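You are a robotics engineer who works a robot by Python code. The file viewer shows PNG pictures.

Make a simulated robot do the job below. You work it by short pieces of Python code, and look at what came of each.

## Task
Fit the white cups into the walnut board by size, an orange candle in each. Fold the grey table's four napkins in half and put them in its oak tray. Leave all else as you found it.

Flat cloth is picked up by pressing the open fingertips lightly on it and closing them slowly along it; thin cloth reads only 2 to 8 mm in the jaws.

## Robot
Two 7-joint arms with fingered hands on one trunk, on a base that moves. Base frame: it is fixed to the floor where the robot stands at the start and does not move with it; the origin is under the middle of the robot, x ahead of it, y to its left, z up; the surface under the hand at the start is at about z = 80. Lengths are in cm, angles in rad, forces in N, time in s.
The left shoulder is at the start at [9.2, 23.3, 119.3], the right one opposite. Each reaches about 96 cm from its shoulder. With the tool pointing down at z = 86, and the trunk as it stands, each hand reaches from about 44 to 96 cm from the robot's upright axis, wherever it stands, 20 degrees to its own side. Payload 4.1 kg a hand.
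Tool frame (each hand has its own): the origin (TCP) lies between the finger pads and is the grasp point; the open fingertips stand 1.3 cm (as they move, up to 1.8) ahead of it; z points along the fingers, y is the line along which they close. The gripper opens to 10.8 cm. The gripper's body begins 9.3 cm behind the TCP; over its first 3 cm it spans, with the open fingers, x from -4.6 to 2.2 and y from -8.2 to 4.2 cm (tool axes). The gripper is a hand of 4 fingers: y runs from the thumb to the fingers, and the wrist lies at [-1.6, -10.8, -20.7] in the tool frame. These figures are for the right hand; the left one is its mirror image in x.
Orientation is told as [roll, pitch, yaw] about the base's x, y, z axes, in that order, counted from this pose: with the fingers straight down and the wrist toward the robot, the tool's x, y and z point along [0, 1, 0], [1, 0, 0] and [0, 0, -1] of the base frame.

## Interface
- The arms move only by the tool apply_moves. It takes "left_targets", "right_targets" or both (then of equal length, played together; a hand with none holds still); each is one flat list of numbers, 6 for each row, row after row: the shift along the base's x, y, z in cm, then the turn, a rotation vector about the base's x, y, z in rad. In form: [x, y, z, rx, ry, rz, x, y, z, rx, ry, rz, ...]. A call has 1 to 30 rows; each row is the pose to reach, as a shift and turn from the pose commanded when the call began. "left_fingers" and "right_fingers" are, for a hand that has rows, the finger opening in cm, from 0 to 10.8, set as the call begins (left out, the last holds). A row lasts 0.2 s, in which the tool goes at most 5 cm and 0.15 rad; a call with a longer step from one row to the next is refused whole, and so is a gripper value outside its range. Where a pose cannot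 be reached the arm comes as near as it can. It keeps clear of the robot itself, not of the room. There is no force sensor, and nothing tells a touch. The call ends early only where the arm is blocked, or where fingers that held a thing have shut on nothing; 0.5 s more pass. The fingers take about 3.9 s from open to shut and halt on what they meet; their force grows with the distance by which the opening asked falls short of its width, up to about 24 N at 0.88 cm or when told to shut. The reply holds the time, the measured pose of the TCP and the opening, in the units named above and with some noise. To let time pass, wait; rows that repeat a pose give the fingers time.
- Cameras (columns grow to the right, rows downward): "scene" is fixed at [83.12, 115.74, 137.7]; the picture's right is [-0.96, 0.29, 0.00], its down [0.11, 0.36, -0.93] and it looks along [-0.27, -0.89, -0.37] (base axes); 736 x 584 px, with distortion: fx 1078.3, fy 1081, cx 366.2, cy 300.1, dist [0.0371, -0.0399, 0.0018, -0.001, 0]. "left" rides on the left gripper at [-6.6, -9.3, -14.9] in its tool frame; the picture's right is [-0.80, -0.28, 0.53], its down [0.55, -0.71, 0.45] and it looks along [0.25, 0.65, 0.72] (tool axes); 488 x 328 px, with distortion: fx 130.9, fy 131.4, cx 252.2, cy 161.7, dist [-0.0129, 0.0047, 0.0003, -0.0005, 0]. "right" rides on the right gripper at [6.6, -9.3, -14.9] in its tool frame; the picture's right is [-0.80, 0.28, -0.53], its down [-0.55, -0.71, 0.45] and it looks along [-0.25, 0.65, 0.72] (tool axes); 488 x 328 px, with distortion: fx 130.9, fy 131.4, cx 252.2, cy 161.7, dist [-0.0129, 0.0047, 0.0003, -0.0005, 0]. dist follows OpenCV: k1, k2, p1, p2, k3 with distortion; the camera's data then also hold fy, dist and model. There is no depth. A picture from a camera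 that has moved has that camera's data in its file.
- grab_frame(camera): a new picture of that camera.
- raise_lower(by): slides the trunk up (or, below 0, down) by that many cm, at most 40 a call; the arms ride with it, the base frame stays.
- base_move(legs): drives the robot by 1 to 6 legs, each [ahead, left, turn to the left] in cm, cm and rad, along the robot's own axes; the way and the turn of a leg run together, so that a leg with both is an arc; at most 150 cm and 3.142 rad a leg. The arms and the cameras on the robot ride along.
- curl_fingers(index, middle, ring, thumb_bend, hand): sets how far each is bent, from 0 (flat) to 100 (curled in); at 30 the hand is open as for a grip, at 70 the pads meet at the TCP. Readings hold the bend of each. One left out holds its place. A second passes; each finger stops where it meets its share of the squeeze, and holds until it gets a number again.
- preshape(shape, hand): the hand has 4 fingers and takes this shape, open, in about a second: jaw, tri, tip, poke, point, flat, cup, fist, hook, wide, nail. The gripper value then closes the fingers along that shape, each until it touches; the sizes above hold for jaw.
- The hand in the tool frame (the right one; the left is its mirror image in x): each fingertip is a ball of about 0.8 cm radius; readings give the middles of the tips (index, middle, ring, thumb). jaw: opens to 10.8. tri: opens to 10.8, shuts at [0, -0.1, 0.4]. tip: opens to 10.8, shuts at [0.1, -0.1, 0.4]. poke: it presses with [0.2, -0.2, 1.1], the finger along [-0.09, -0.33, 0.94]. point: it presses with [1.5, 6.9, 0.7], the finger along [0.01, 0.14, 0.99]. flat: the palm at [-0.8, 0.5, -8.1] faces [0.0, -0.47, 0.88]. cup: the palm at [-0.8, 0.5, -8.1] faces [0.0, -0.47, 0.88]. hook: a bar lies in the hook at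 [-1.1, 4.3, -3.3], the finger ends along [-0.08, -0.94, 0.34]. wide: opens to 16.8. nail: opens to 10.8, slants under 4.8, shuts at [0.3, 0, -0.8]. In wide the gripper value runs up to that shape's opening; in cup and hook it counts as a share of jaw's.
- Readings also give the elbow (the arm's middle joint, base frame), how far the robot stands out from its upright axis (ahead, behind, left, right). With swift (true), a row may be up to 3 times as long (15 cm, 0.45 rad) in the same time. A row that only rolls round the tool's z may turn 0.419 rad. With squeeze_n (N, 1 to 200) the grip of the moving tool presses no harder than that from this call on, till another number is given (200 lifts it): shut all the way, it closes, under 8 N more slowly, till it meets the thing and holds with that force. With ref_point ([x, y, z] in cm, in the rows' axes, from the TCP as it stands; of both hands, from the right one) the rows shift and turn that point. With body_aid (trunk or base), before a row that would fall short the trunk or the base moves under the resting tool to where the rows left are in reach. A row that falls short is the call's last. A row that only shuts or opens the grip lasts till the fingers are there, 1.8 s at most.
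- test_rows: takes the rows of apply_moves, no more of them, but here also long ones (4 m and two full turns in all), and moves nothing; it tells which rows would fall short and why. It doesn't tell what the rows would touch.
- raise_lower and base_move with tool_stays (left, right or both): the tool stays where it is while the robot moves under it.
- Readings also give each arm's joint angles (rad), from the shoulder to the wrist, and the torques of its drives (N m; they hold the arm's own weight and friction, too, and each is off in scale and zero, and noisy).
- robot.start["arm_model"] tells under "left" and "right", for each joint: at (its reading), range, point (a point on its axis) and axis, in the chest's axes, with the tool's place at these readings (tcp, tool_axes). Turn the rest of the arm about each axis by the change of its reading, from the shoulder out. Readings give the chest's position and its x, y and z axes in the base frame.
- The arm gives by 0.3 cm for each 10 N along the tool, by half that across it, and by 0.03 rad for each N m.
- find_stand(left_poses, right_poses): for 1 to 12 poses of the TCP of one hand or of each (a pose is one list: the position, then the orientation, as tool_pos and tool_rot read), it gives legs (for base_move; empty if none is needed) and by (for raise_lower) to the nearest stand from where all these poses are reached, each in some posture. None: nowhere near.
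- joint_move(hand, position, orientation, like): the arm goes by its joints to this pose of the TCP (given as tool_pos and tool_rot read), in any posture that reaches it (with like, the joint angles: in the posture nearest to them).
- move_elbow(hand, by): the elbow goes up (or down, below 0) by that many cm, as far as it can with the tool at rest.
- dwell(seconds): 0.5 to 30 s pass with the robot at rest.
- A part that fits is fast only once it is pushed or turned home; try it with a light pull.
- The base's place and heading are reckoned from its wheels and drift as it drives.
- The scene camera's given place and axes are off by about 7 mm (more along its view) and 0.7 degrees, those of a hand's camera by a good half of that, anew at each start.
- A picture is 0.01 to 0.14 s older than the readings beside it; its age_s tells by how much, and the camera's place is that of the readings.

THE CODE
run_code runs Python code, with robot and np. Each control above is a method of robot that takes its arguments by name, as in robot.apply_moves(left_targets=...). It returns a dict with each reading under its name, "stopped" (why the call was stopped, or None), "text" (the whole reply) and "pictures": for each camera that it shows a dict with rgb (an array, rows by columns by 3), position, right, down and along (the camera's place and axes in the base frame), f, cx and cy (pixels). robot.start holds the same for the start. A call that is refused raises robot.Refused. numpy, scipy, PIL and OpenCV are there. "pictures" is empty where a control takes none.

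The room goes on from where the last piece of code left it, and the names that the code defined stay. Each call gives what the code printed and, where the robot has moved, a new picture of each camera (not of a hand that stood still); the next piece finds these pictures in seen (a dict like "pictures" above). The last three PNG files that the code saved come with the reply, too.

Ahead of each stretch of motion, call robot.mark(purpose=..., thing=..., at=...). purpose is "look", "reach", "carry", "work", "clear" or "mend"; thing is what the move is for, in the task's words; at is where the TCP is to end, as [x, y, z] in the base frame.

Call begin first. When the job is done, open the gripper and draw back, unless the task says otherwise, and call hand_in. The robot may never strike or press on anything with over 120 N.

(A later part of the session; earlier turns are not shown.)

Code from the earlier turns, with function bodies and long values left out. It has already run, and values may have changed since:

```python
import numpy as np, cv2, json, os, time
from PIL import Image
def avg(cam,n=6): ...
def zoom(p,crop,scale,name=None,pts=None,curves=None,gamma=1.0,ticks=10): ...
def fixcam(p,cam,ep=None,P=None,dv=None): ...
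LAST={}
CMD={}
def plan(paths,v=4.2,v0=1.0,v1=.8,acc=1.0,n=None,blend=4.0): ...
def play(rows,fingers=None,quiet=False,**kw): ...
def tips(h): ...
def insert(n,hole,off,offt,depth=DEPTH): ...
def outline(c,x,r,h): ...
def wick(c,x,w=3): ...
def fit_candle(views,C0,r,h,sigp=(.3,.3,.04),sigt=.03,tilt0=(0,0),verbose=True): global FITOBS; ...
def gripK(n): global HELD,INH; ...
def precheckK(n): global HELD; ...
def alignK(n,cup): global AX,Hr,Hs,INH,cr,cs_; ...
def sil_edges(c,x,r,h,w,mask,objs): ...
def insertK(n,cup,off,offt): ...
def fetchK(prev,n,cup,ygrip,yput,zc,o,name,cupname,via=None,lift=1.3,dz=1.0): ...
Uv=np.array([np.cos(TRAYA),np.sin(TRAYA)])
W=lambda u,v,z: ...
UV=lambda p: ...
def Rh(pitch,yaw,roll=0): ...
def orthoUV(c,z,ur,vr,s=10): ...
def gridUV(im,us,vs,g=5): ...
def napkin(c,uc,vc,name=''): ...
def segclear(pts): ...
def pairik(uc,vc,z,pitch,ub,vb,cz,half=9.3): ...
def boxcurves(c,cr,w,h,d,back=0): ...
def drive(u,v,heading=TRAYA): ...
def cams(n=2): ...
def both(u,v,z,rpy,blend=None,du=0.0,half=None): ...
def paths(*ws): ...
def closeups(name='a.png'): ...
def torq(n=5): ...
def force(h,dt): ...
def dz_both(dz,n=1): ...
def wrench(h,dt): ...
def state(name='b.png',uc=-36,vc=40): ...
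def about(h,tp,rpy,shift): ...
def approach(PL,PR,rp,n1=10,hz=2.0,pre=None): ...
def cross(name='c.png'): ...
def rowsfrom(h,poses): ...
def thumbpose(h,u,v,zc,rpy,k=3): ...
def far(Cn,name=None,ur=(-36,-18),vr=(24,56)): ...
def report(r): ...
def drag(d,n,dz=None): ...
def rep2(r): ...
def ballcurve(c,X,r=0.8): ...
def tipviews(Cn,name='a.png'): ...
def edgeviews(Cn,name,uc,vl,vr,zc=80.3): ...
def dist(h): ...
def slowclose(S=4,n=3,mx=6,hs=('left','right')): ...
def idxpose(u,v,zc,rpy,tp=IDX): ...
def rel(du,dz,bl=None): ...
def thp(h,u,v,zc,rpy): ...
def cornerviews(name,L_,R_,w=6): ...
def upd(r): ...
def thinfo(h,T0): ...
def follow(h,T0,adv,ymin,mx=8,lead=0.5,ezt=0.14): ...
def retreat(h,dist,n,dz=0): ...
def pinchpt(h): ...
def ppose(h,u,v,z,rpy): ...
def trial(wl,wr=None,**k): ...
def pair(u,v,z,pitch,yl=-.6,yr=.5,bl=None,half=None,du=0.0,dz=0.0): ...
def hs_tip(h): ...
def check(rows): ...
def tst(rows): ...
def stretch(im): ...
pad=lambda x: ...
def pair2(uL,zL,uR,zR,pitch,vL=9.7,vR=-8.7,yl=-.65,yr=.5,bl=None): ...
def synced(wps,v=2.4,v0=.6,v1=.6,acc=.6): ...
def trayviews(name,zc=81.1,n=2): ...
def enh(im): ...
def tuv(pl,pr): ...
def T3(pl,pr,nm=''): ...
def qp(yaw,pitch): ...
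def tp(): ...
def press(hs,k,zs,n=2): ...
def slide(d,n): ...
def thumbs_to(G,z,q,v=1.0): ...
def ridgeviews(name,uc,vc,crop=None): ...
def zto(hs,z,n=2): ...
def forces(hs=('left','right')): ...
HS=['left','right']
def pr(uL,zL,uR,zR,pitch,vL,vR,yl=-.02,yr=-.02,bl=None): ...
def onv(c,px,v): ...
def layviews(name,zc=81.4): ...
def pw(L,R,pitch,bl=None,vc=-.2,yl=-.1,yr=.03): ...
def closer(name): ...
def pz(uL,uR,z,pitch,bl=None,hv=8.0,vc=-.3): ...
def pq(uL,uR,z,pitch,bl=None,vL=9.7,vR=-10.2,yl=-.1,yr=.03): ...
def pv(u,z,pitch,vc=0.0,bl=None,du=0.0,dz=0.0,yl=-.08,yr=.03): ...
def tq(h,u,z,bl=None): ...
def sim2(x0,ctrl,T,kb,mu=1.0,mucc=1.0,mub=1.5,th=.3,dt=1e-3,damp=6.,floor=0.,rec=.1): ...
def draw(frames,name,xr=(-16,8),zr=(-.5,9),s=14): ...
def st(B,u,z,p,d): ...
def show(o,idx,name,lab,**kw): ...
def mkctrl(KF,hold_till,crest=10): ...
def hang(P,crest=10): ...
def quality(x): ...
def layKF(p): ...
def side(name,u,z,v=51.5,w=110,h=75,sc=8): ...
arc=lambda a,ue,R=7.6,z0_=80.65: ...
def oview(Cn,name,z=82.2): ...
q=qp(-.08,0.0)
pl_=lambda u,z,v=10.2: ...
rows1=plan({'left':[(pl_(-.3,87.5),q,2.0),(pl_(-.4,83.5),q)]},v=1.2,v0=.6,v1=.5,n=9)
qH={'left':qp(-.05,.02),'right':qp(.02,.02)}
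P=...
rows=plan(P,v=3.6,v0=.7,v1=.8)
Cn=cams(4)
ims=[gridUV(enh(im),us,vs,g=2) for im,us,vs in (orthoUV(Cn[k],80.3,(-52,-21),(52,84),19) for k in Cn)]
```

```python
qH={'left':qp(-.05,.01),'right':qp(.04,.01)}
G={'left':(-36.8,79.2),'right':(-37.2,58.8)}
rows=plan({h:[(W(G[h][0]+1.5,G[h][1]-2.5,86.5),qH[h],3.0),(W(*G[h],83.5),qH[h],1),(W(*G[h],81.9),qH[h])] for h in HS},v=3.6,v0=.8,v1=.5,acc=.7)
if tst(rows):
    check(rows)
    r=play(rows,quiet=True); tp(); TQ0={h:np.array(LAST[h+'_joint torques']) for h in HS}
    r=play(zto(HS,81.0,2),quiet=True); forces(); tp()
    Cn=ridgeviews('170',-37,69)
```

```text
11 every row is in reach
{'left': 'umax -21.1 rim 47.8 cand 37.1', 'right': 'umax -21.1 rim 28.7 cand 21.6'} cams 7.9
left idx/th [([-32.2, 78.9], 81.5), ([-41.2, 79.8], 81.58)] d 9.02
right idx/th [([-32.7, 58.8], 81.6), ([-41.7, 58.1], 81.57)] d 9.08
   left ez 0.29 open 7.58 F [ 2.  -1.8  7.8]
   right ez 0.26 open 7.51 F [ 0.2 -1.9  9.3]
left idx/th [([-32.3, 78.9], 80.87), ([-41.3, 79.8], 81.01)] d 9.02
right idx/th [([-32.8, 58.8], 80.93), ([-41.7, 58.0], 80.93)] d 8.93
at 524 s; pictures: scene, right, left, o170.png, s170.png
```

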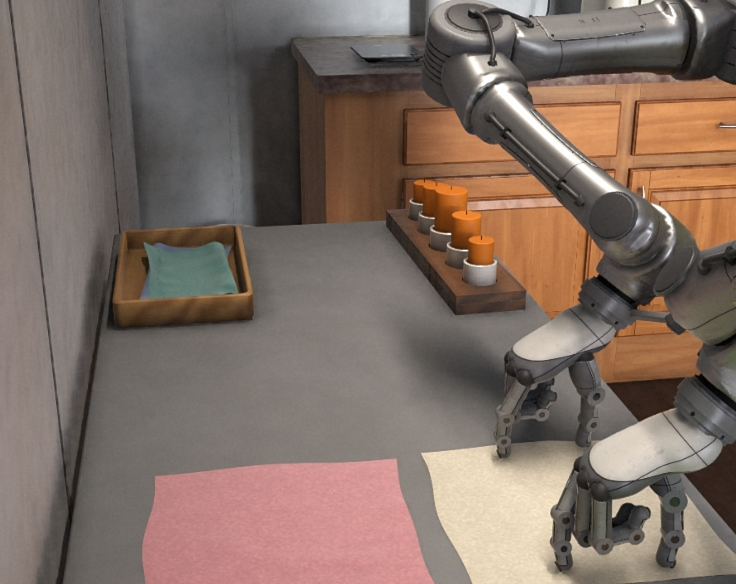

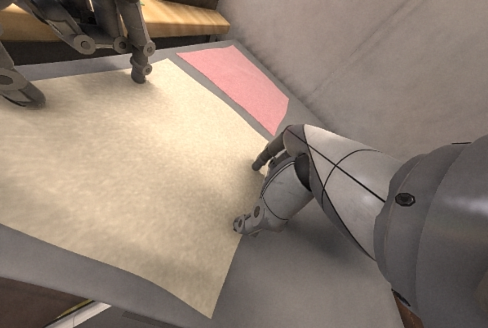

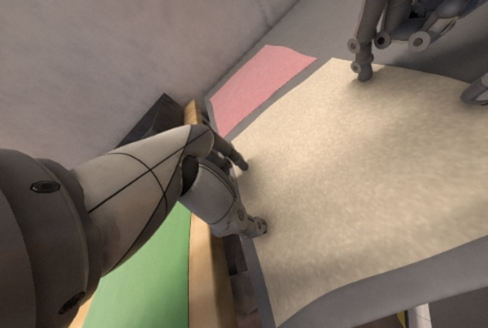

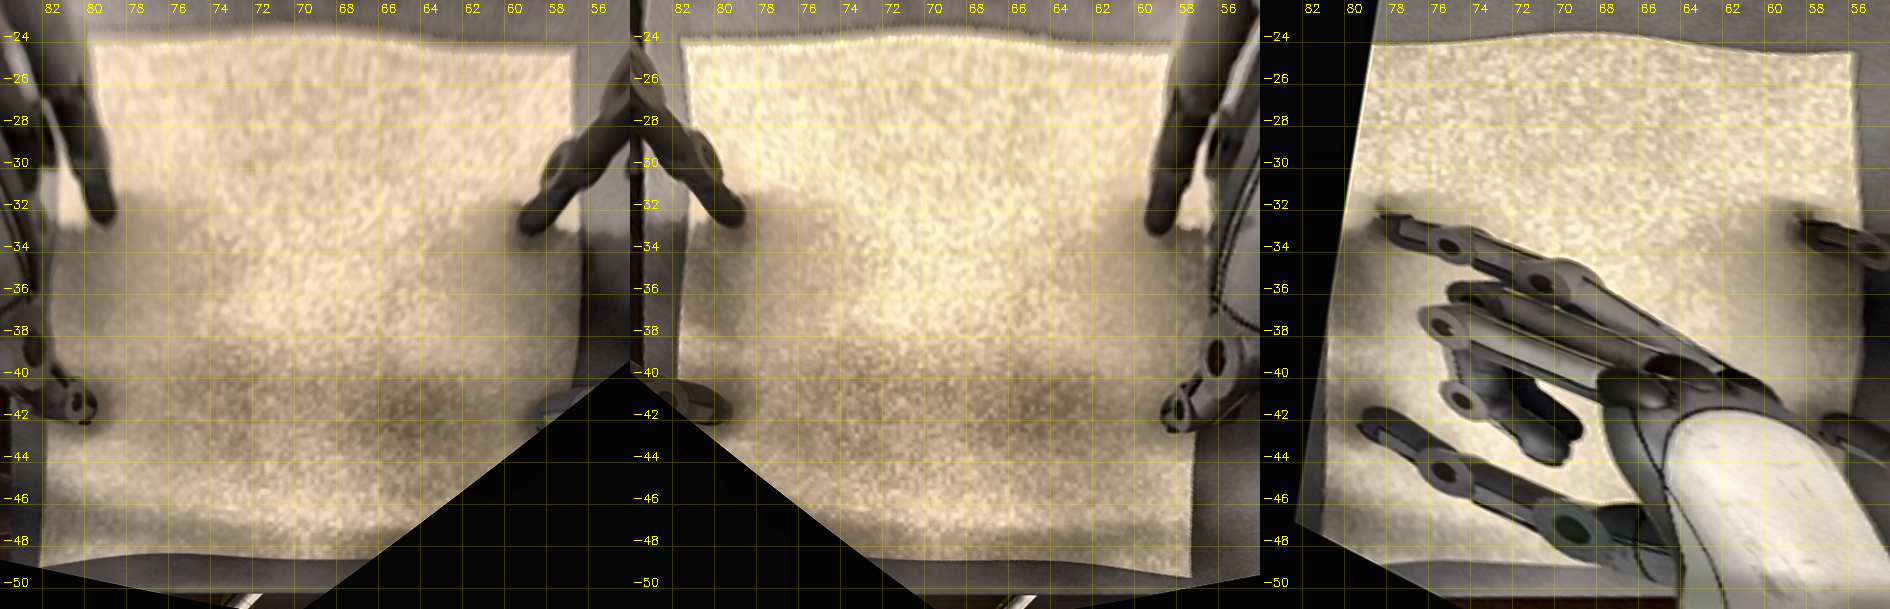

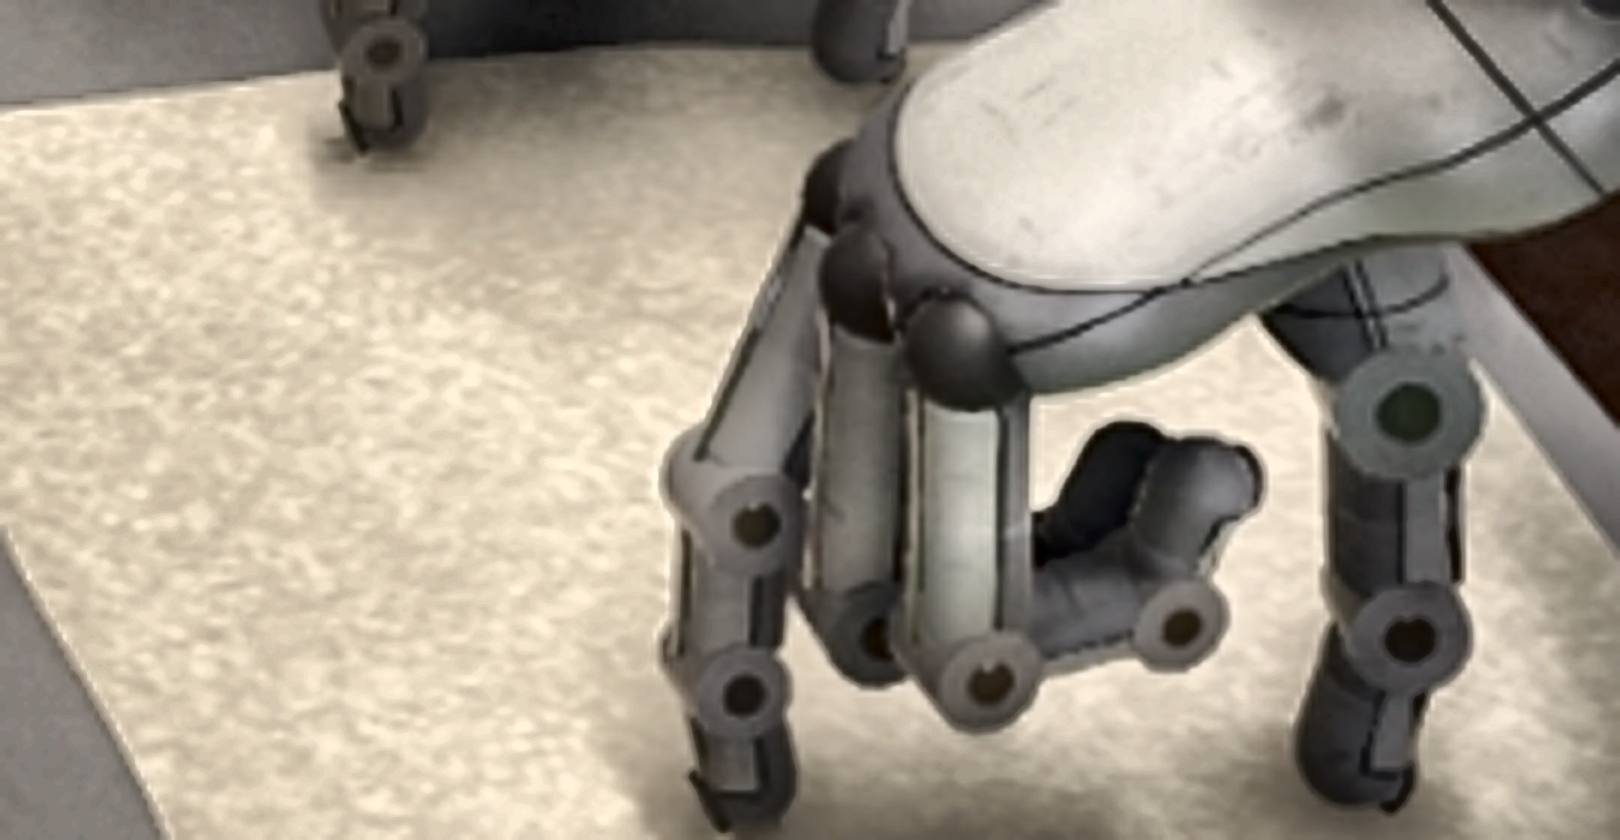

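```python
robot.mark(purpose='work',thing='cream napkin',at=[float(x) for x in (CMD['left'][0]+np.r_[1.5*Uv,0]).round(1)])
r=play(slide({'left':(1.5,0),'right':(1.5,.2)},6),{'left':4.3,'right':4.3},quiet=True); forces(); tp()
Cn=ridgeviews('171',-37,69)
```

```text
err right [ 0.17 -0.04  0.36] [-0.001  0.003 -0.003]
STOPPED time_s: 525.5
left_tool_pos: [39.93, 43.89, 81.17]
left_tool_rot: [0.0, 0.0, -0.169]
left_opening: 3.11
left_shape: tip
left_bend: [73.0, 96.0, 98.0, 62.0]
left_fingertips: [[-0.3, 0.4, -0.32], [0.89, -0.37, -5.58], [2.7, -0.83, -6.46], [-0.2, -0.89, -0.26]]
left_joint angles: [1.546, 1.367, -2.037, 2.316, -2.66, 0.878, -1.398]
left_joint torques: [16.44, 4.51, 9.15, 2.3, -0.12, 0.18, 0.11]
left_elbow: [26.0, 70.3, 126.1]
right_tool_pos: [37.65, 23.93, 81.36]
right_tool_rot: [-0.002, -0.007, -0.078]
right_opening: 5.45
right_shape: tip
right_bend: [50.0, 93.0, 95.0, 50.0]
right_fingertips: [[-
   left ez 0.00 open 3.11 F [ 2.2 -2.2 -4.2]
   right ez 0.00 open 5.45 F [ 3.7 -1.3  6.9]
left idx/th [([-35.2, 78.8], 81.49), ([-36.5, 78.9], 81.43)] d 1.30
right idx/th [([-32.1, 59.0], 80.91), ([-39.2, 58.4], 81.05)] d 7.11
at 526 s; pictures: scene, right, left, o171.png, s171.png
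```

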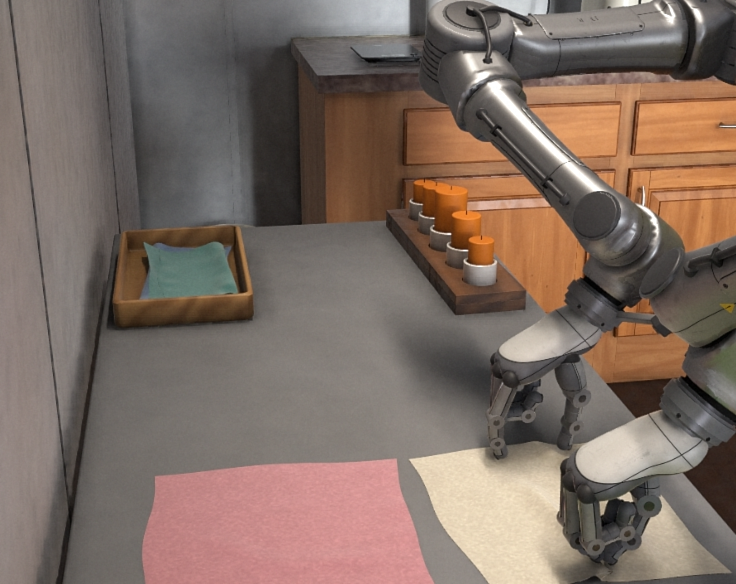

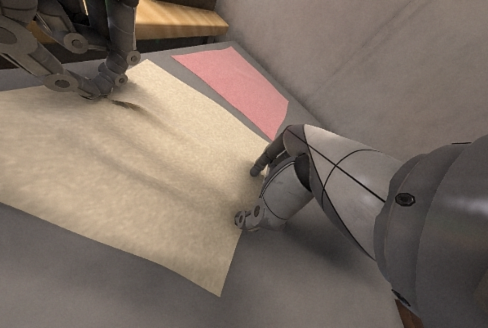

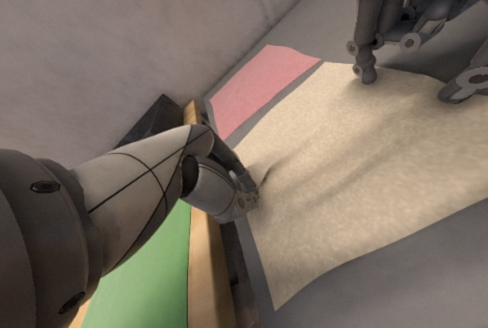

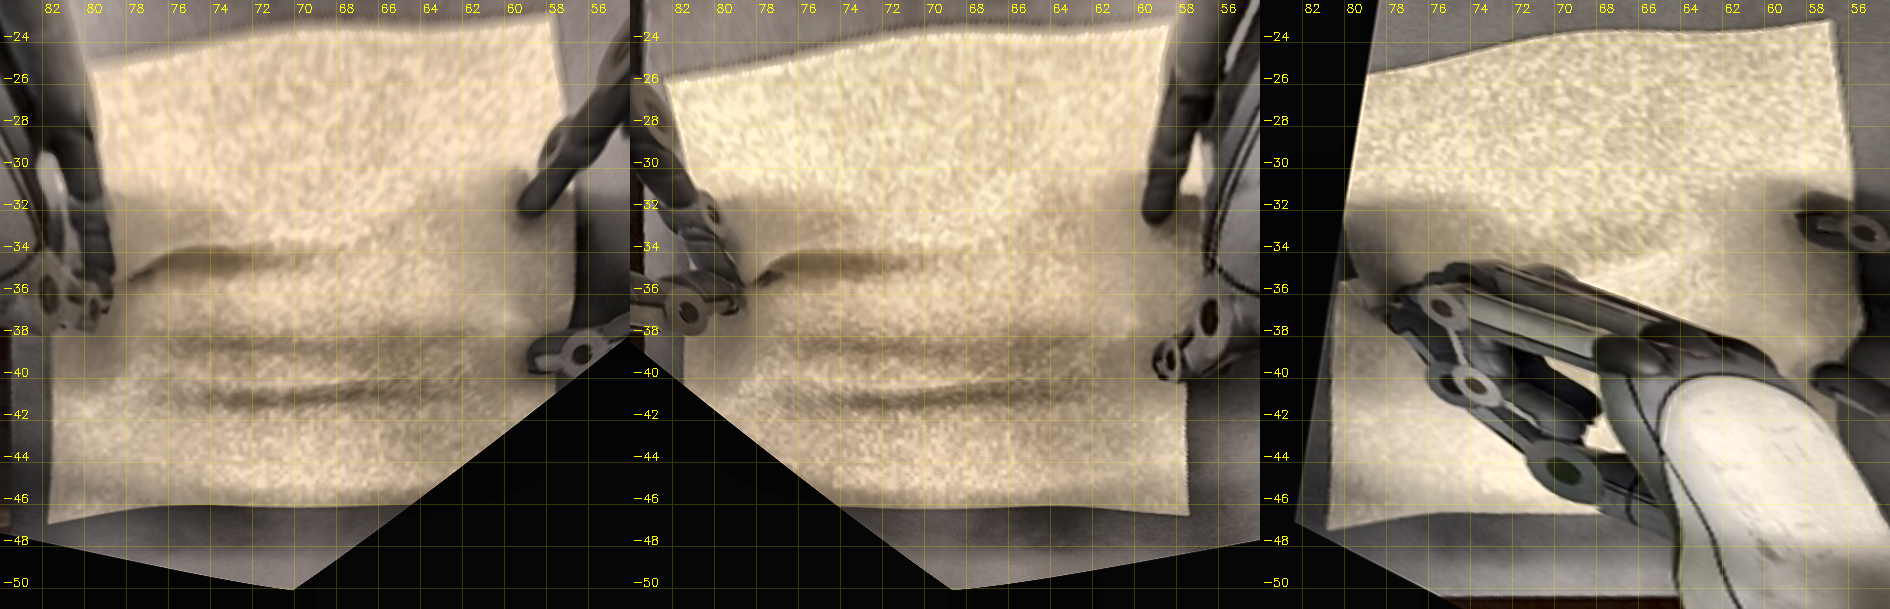

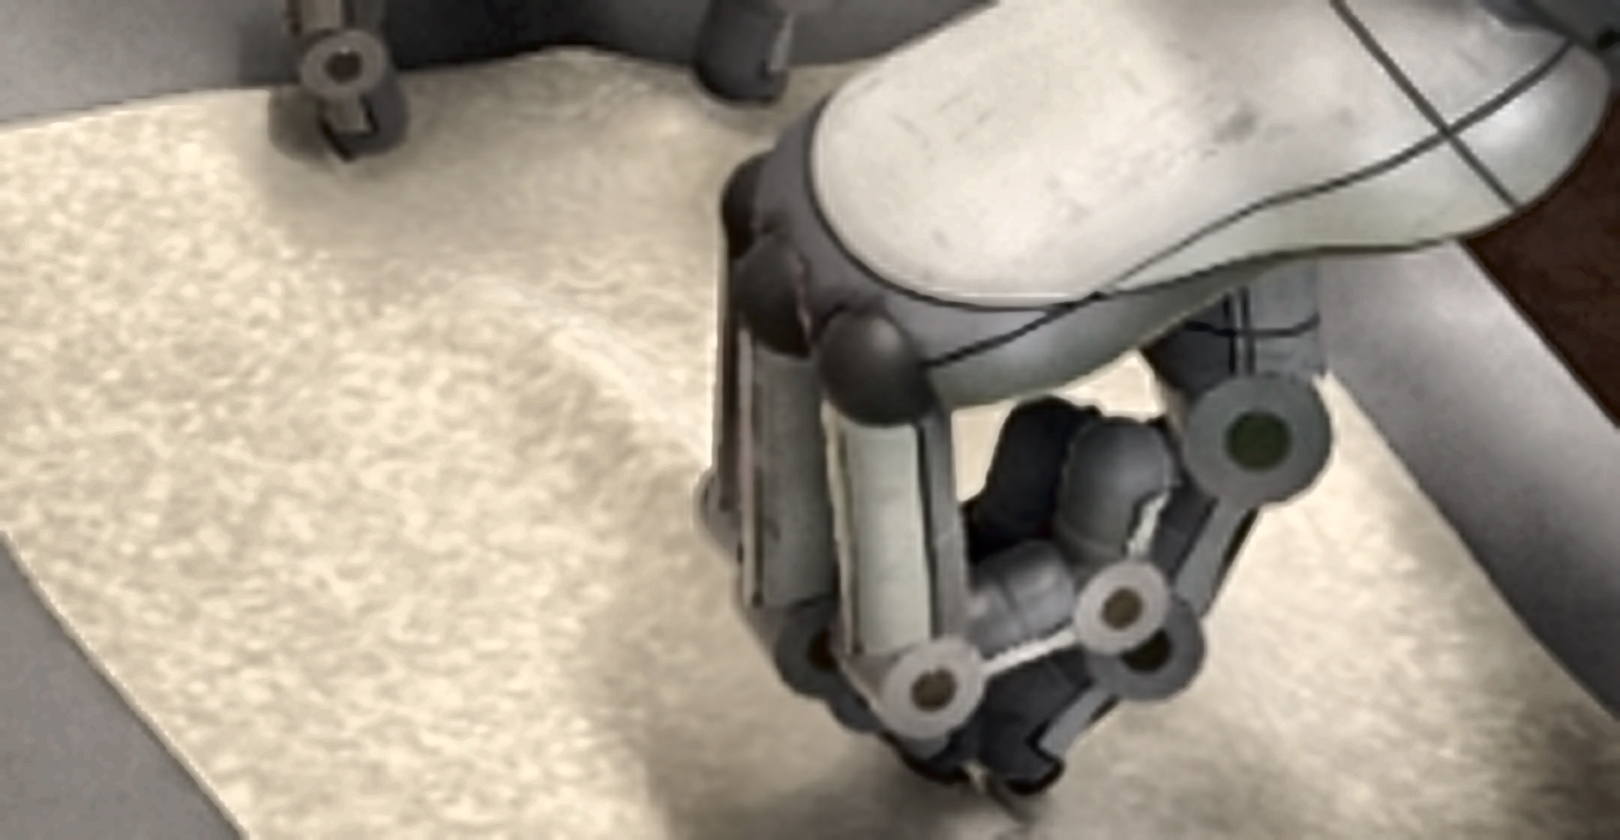

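```python
print(r['stopped']); print(r['text'][600:1500])
Cn=cams(5); Cn['scene']=fixcam(avg('scene',6),'scene'); tipviews(Cn,'t171.png')
Image.fromarray(np.concatenate([enh(zoom(Cn['left'],(220,40,470,260),4,None,gamma=1.2)),enh(zoom(Cn['right'],(30,40,280,260),4,None,gamma=1.2))],1)).save('h171.png')
Image.fromarray(enh(zoom(Cn['scene'],(540,520,680,584),12,None,gamma=.8))).save('z171.png')
```

```text
stopped in row 6 (right hand): the held thing left the tool; the commanded pose is now the measured one
0.16, 3.43, 0.47], [-1.04, -0.39, -5.14], [-2.69, -0.83, -6.01], [-0.4, -3.67, 0.29]]
right_joint angles: [1.606, 0.276, -1.663, 1.868, -2.292, 1.447, -1.098]
right_joint torques: [23.66, 4.83, 9.95, 2.15, 0.72, 0.14, 0.01]
right_elbow: [34.8, -4.8, 118.4]
left joints allow a turn about the tool's z of: [1.222, -5.411]
right joints allow a turn about the tool's z of: [5.411, -2.269]
trunk travel left (down, up): [-67.1, 26.9]
robot x, y, heading: [-10.35, 19.47, -0.114]
stands out: [54.0, 29.0, 63.0, 30.0]
chest position: [-9.54, 19.69, 116.38]
chest axes: [[0.9936, -0.1128, -0.0043], [0.1128, 0.9936, -0.002], [0.0045, 0.0015, 1.0]]
stopped in row 6 (right hand): the held thing left the tool; the commanded pose is now the measured one
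at 527 s; pictures: t171.png, h171.png, z171.png
```

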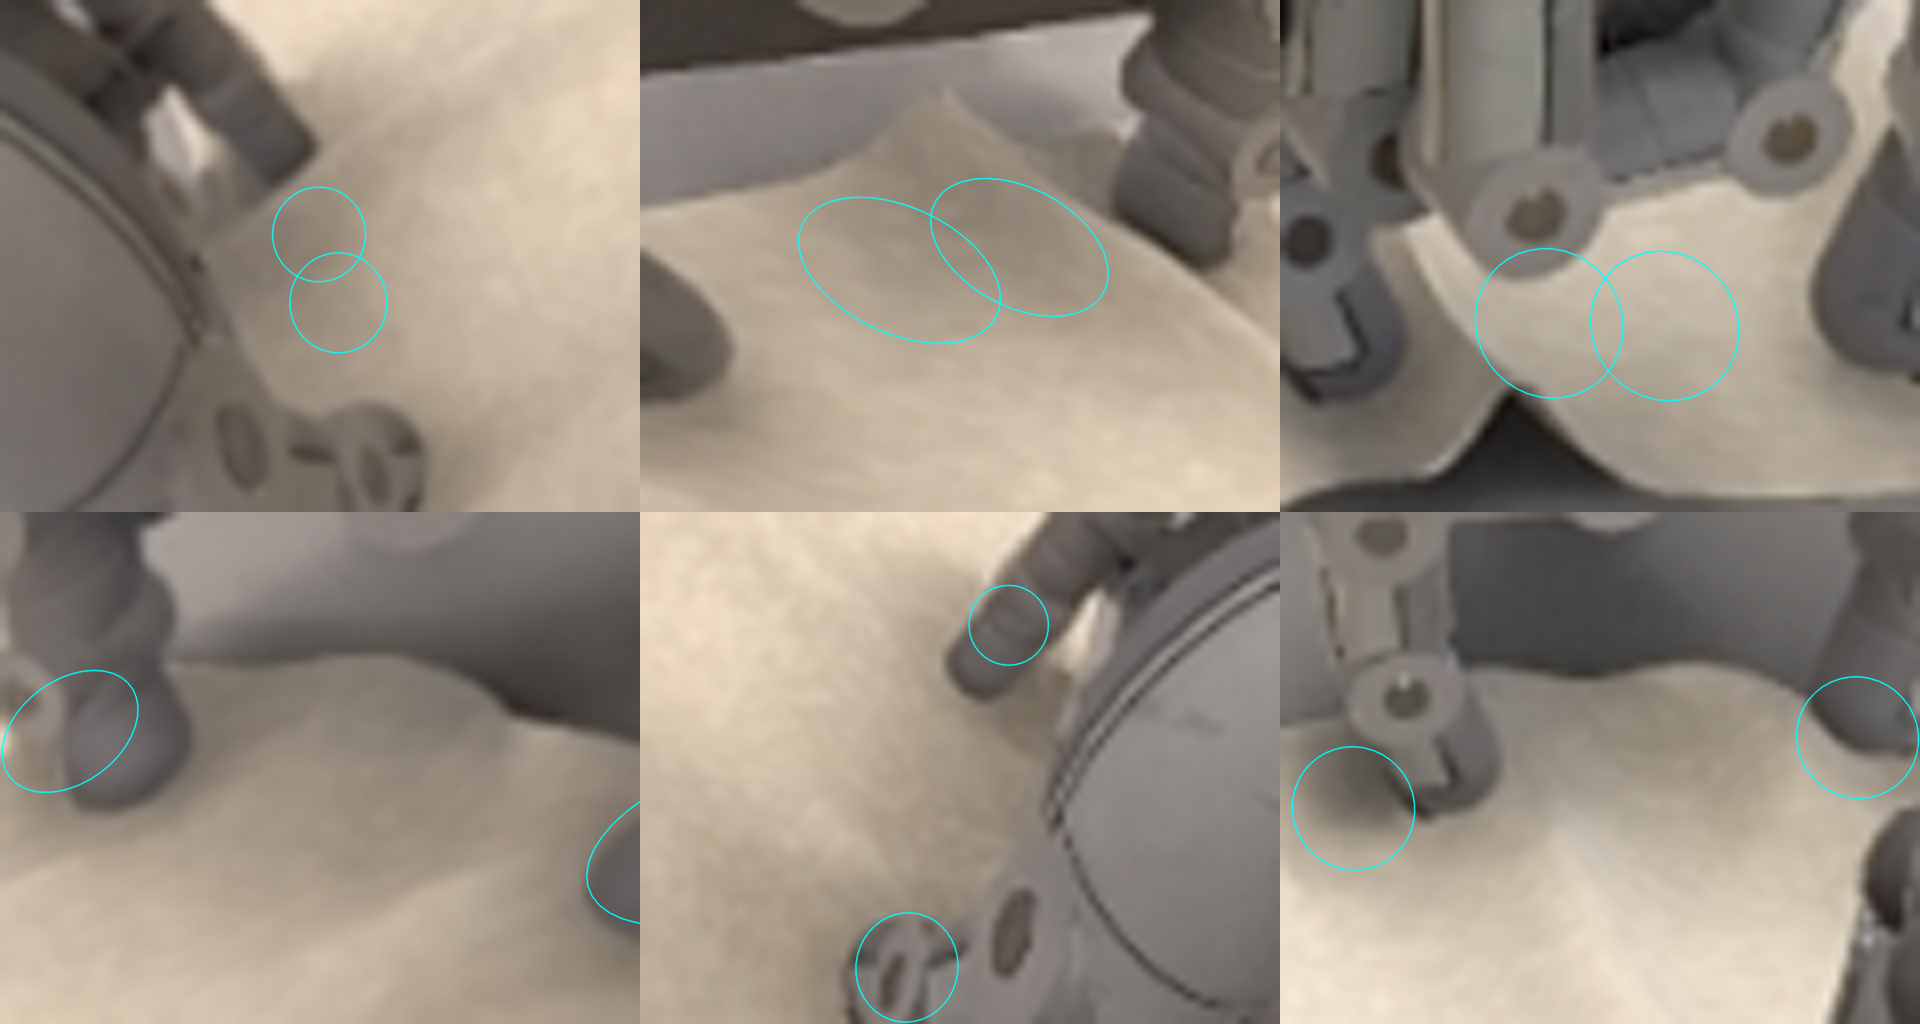

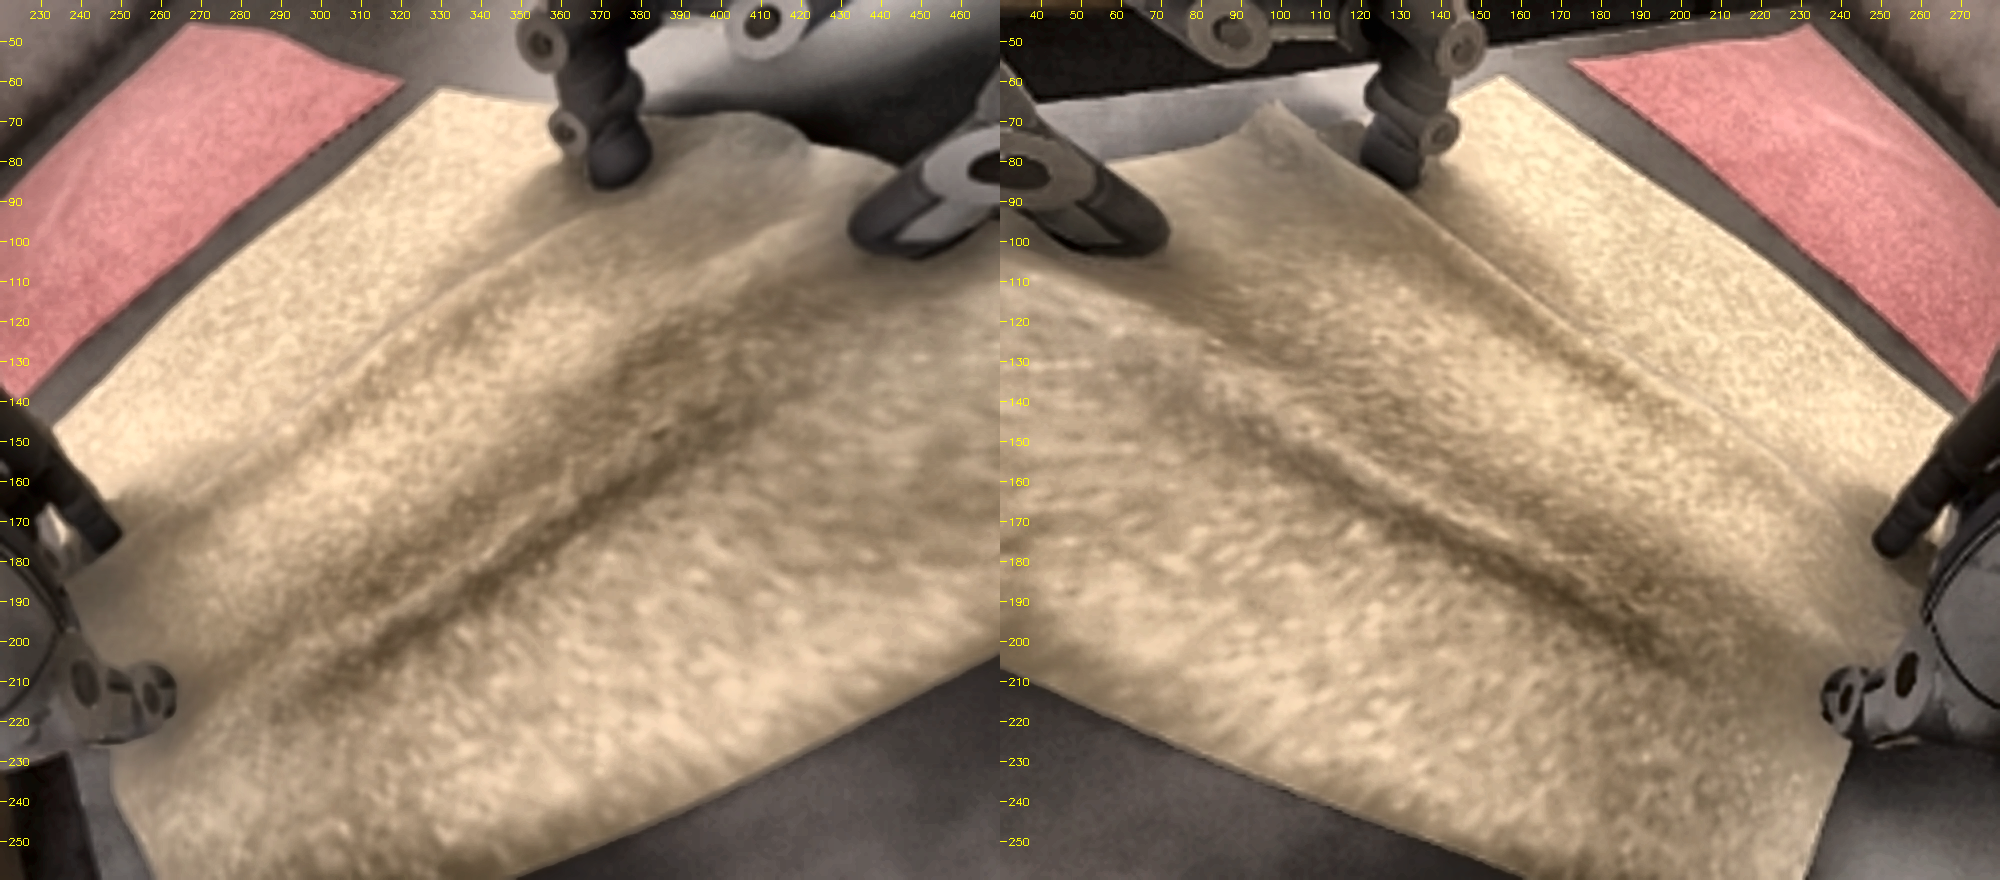

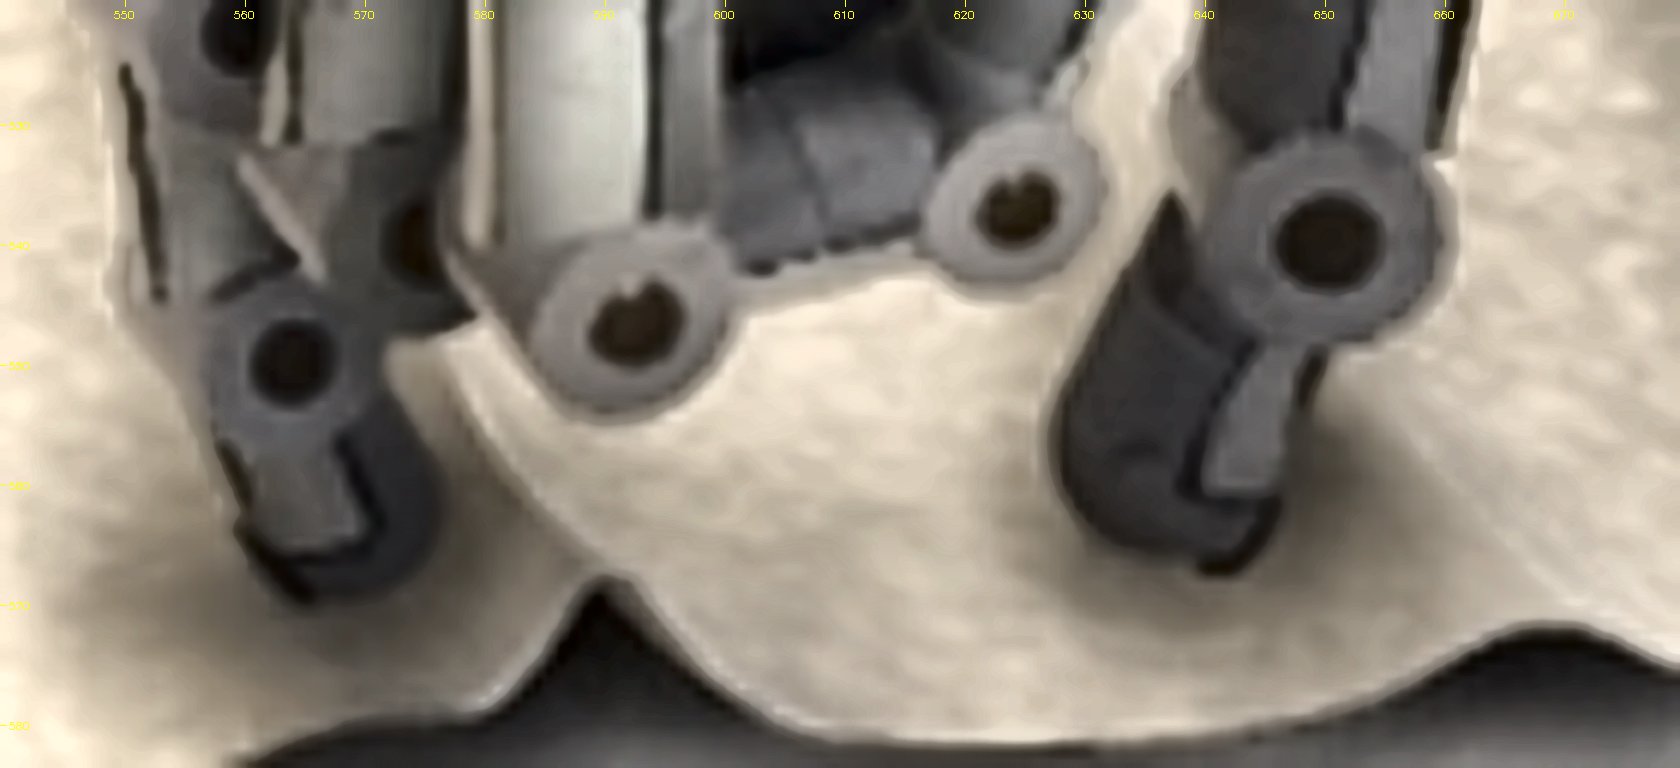

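```python
g=robot.grab_frame(camera='left'); print([k for k in g.keys()][:12])
if 'left_fingertips' in g: LAST.update({k:v for k,v in g.items() if k not in('pictures','text')})
else:
    g=robot.dwell(seconds=.5); LAST.update({k:v for k,v in g.items() if k not in('pictures','text')})
forces(); tp()
Cn=ridgeviews('172',-36,69); c=Cn['scene']
print('L crest',onv(c,(590,568),80.9),'second',onv(c,(669,571),81))
T3((407,67),(216,170),'guess')
```

```text
['stopped', 'text', 'taken', 'pictures']
   left ez 0.23 open 4.46 F [ 1.1 -2.  -1.3]
   right ez 0.00 open 4.32 F [-4.7 -1.1  6.5]
left idx/th [([-32.6, 79.0], 80.92), ([-38.7, 79.4], 81.07)] d 6.12
right idx/th [([-33.1, 59.2], 80.96), ([-39.1, 58.5], 80.84)] d 6.00
L crest [-33.92  80.9   82.3 ] second [-41.21  81.    81.23]
guess [-39.93  64.53] 87.9 [array([6.6, 4.1]), array([ 2.8, -4.8])]
at 527 s; pictures: scene, right, left, o172.png, s172.png
```

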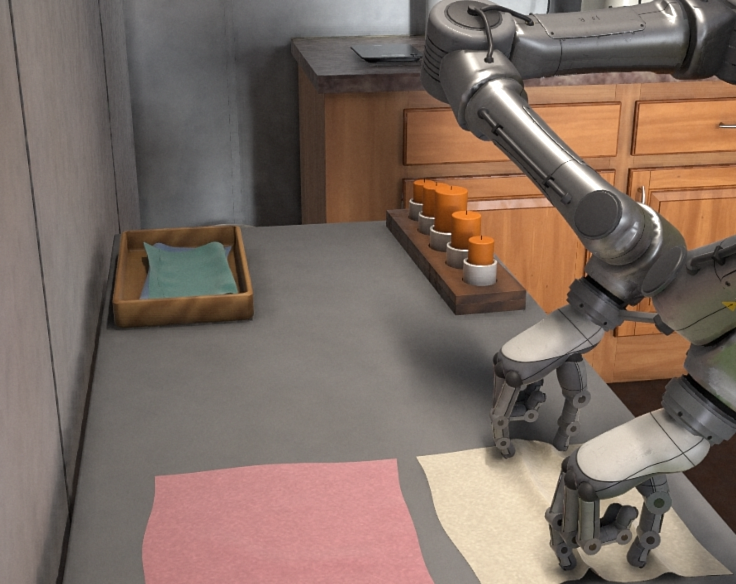

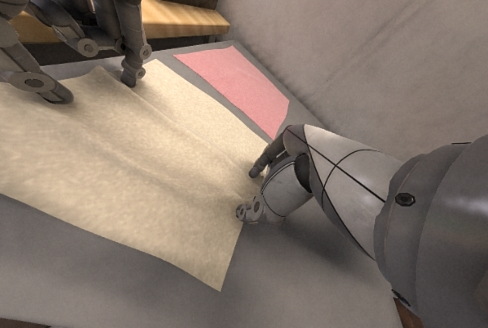

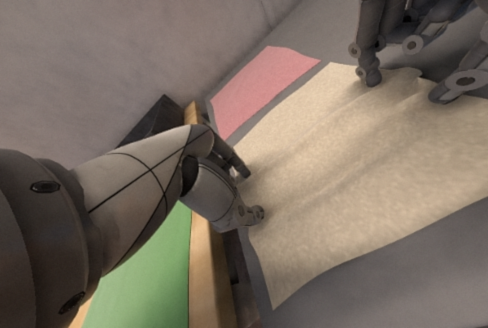

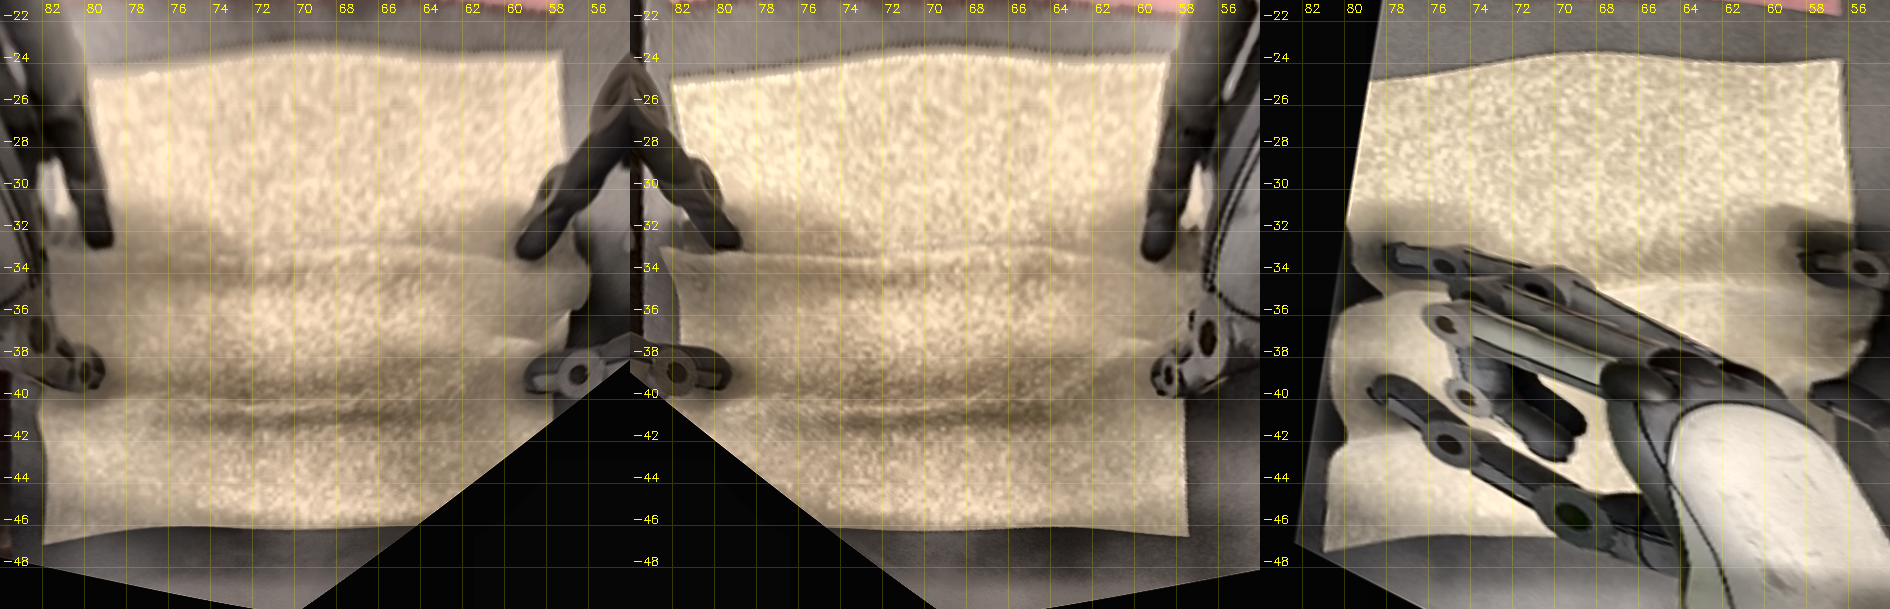

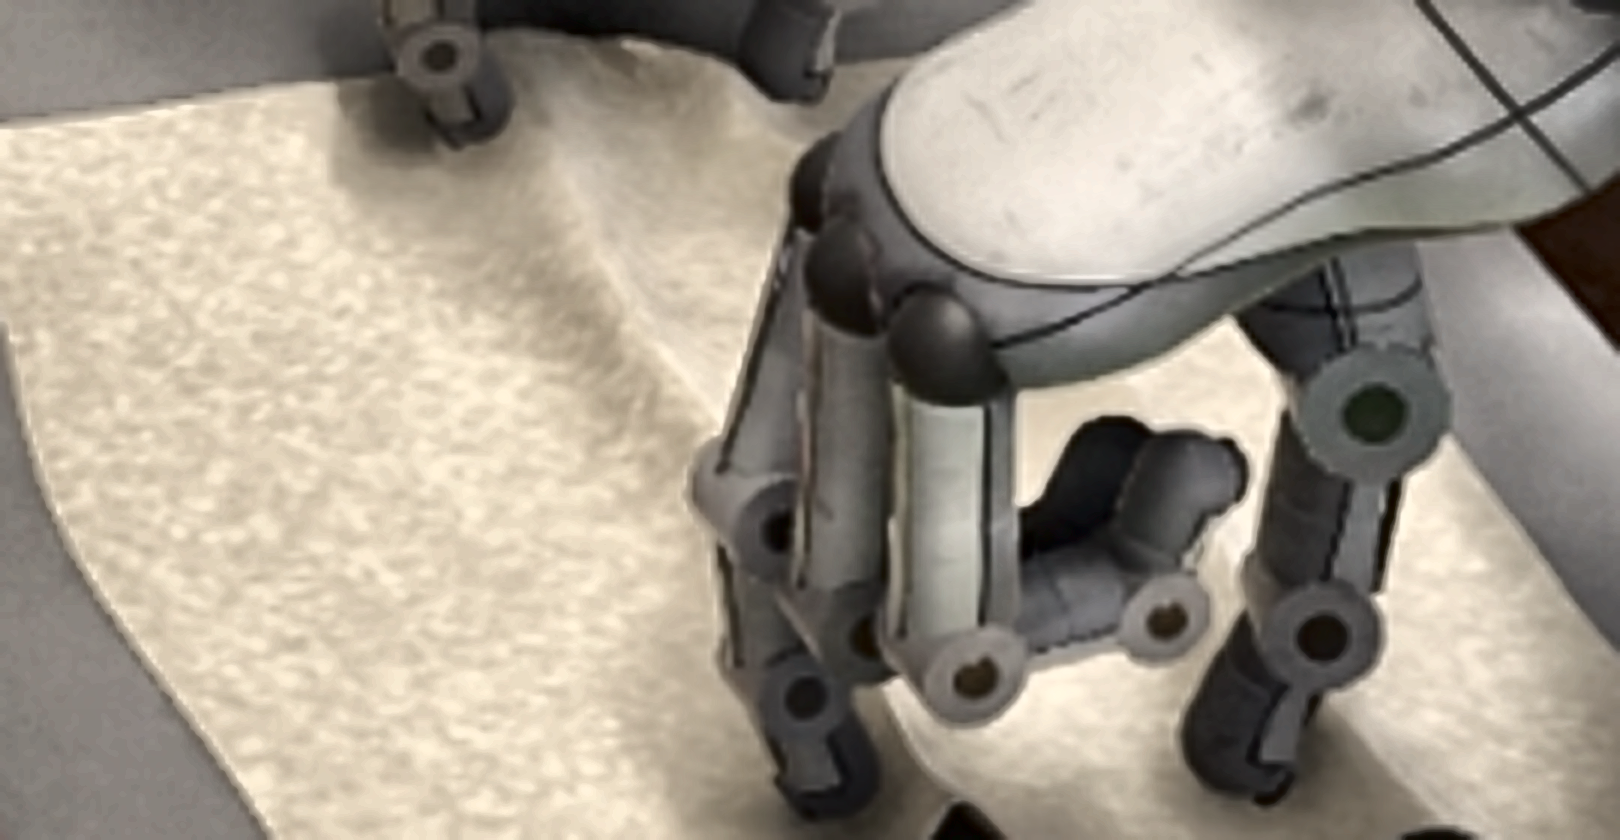

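```python
qT={'left':qp(-.05,.11),'right':qp(.04,.11)}
th0={h:UV(tips(h)[3][:2]) for h in HS}; print(th0,{h:LAST[h+'_fingertips'][3] for h in HS})
rows=plan({h:[(thumbpose(h,th0[h][0],th0[h][1],80.65,qT[h]),qT[h])] for h in HS},v=1.2,v0=.9,v1=.6)
r=play(rows,quiet=True); forces(); tp()
r=play(slide({'left':(2.7,0),'right':(2.6,.2)},5),quiet=True); forces(); tp()
Cn=ridgeviews('173',-36,69)
```

```text
{'left': array([-38.67838964,  79.44537069]), 'right': array([-39.05424352,  58.45721579])} {'left': [0.25, -3.0, 0.32], 'right': [-0.36, -3.11, 0.51]}
   err left [-0.12  0.01  0.41] [ 0.002  0.004 -0.   ]
   err right [-0.46 -0.02  0.04] [0.001 0.004 0.005]
   left ez 0.41 open 4.1 F [ 0.7 -2.8  6.3]
   right ez 0.04 open 3.99 F [-1.8 -2.5 10.6]
left idx/th [([-32.9, 78.9], 81.55), ([-38.7, 79.3], 81.02)] d 5.82
right idx/th [([-33.5, 58.9], 81.37), ([-39.1, 58.5], 81.08)] d 5.61
   err left [-0.33  0.03  0.38] [ 0.003  0.008 -0.   ]
   err right [-0.74  0.07  0.19] [0.002 0.019 0.005]
   left ez 0.38 open 4.06 F [-3.2 -2.2  2.4]
   right ez 0.19 open 4.71 F [-8.3  1.  16.7]
left idx/th [([-30.4, 78.9], 81.51), ([-36.2, 79.4], 81.07)] d 5.78
right idx/th [([-31.2, 59.2], 81.47), ([-37.7, 58.6], 80.92)] d 6.61
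at 530 s; pictures: scene, right, left, o173.png, s173.png
```

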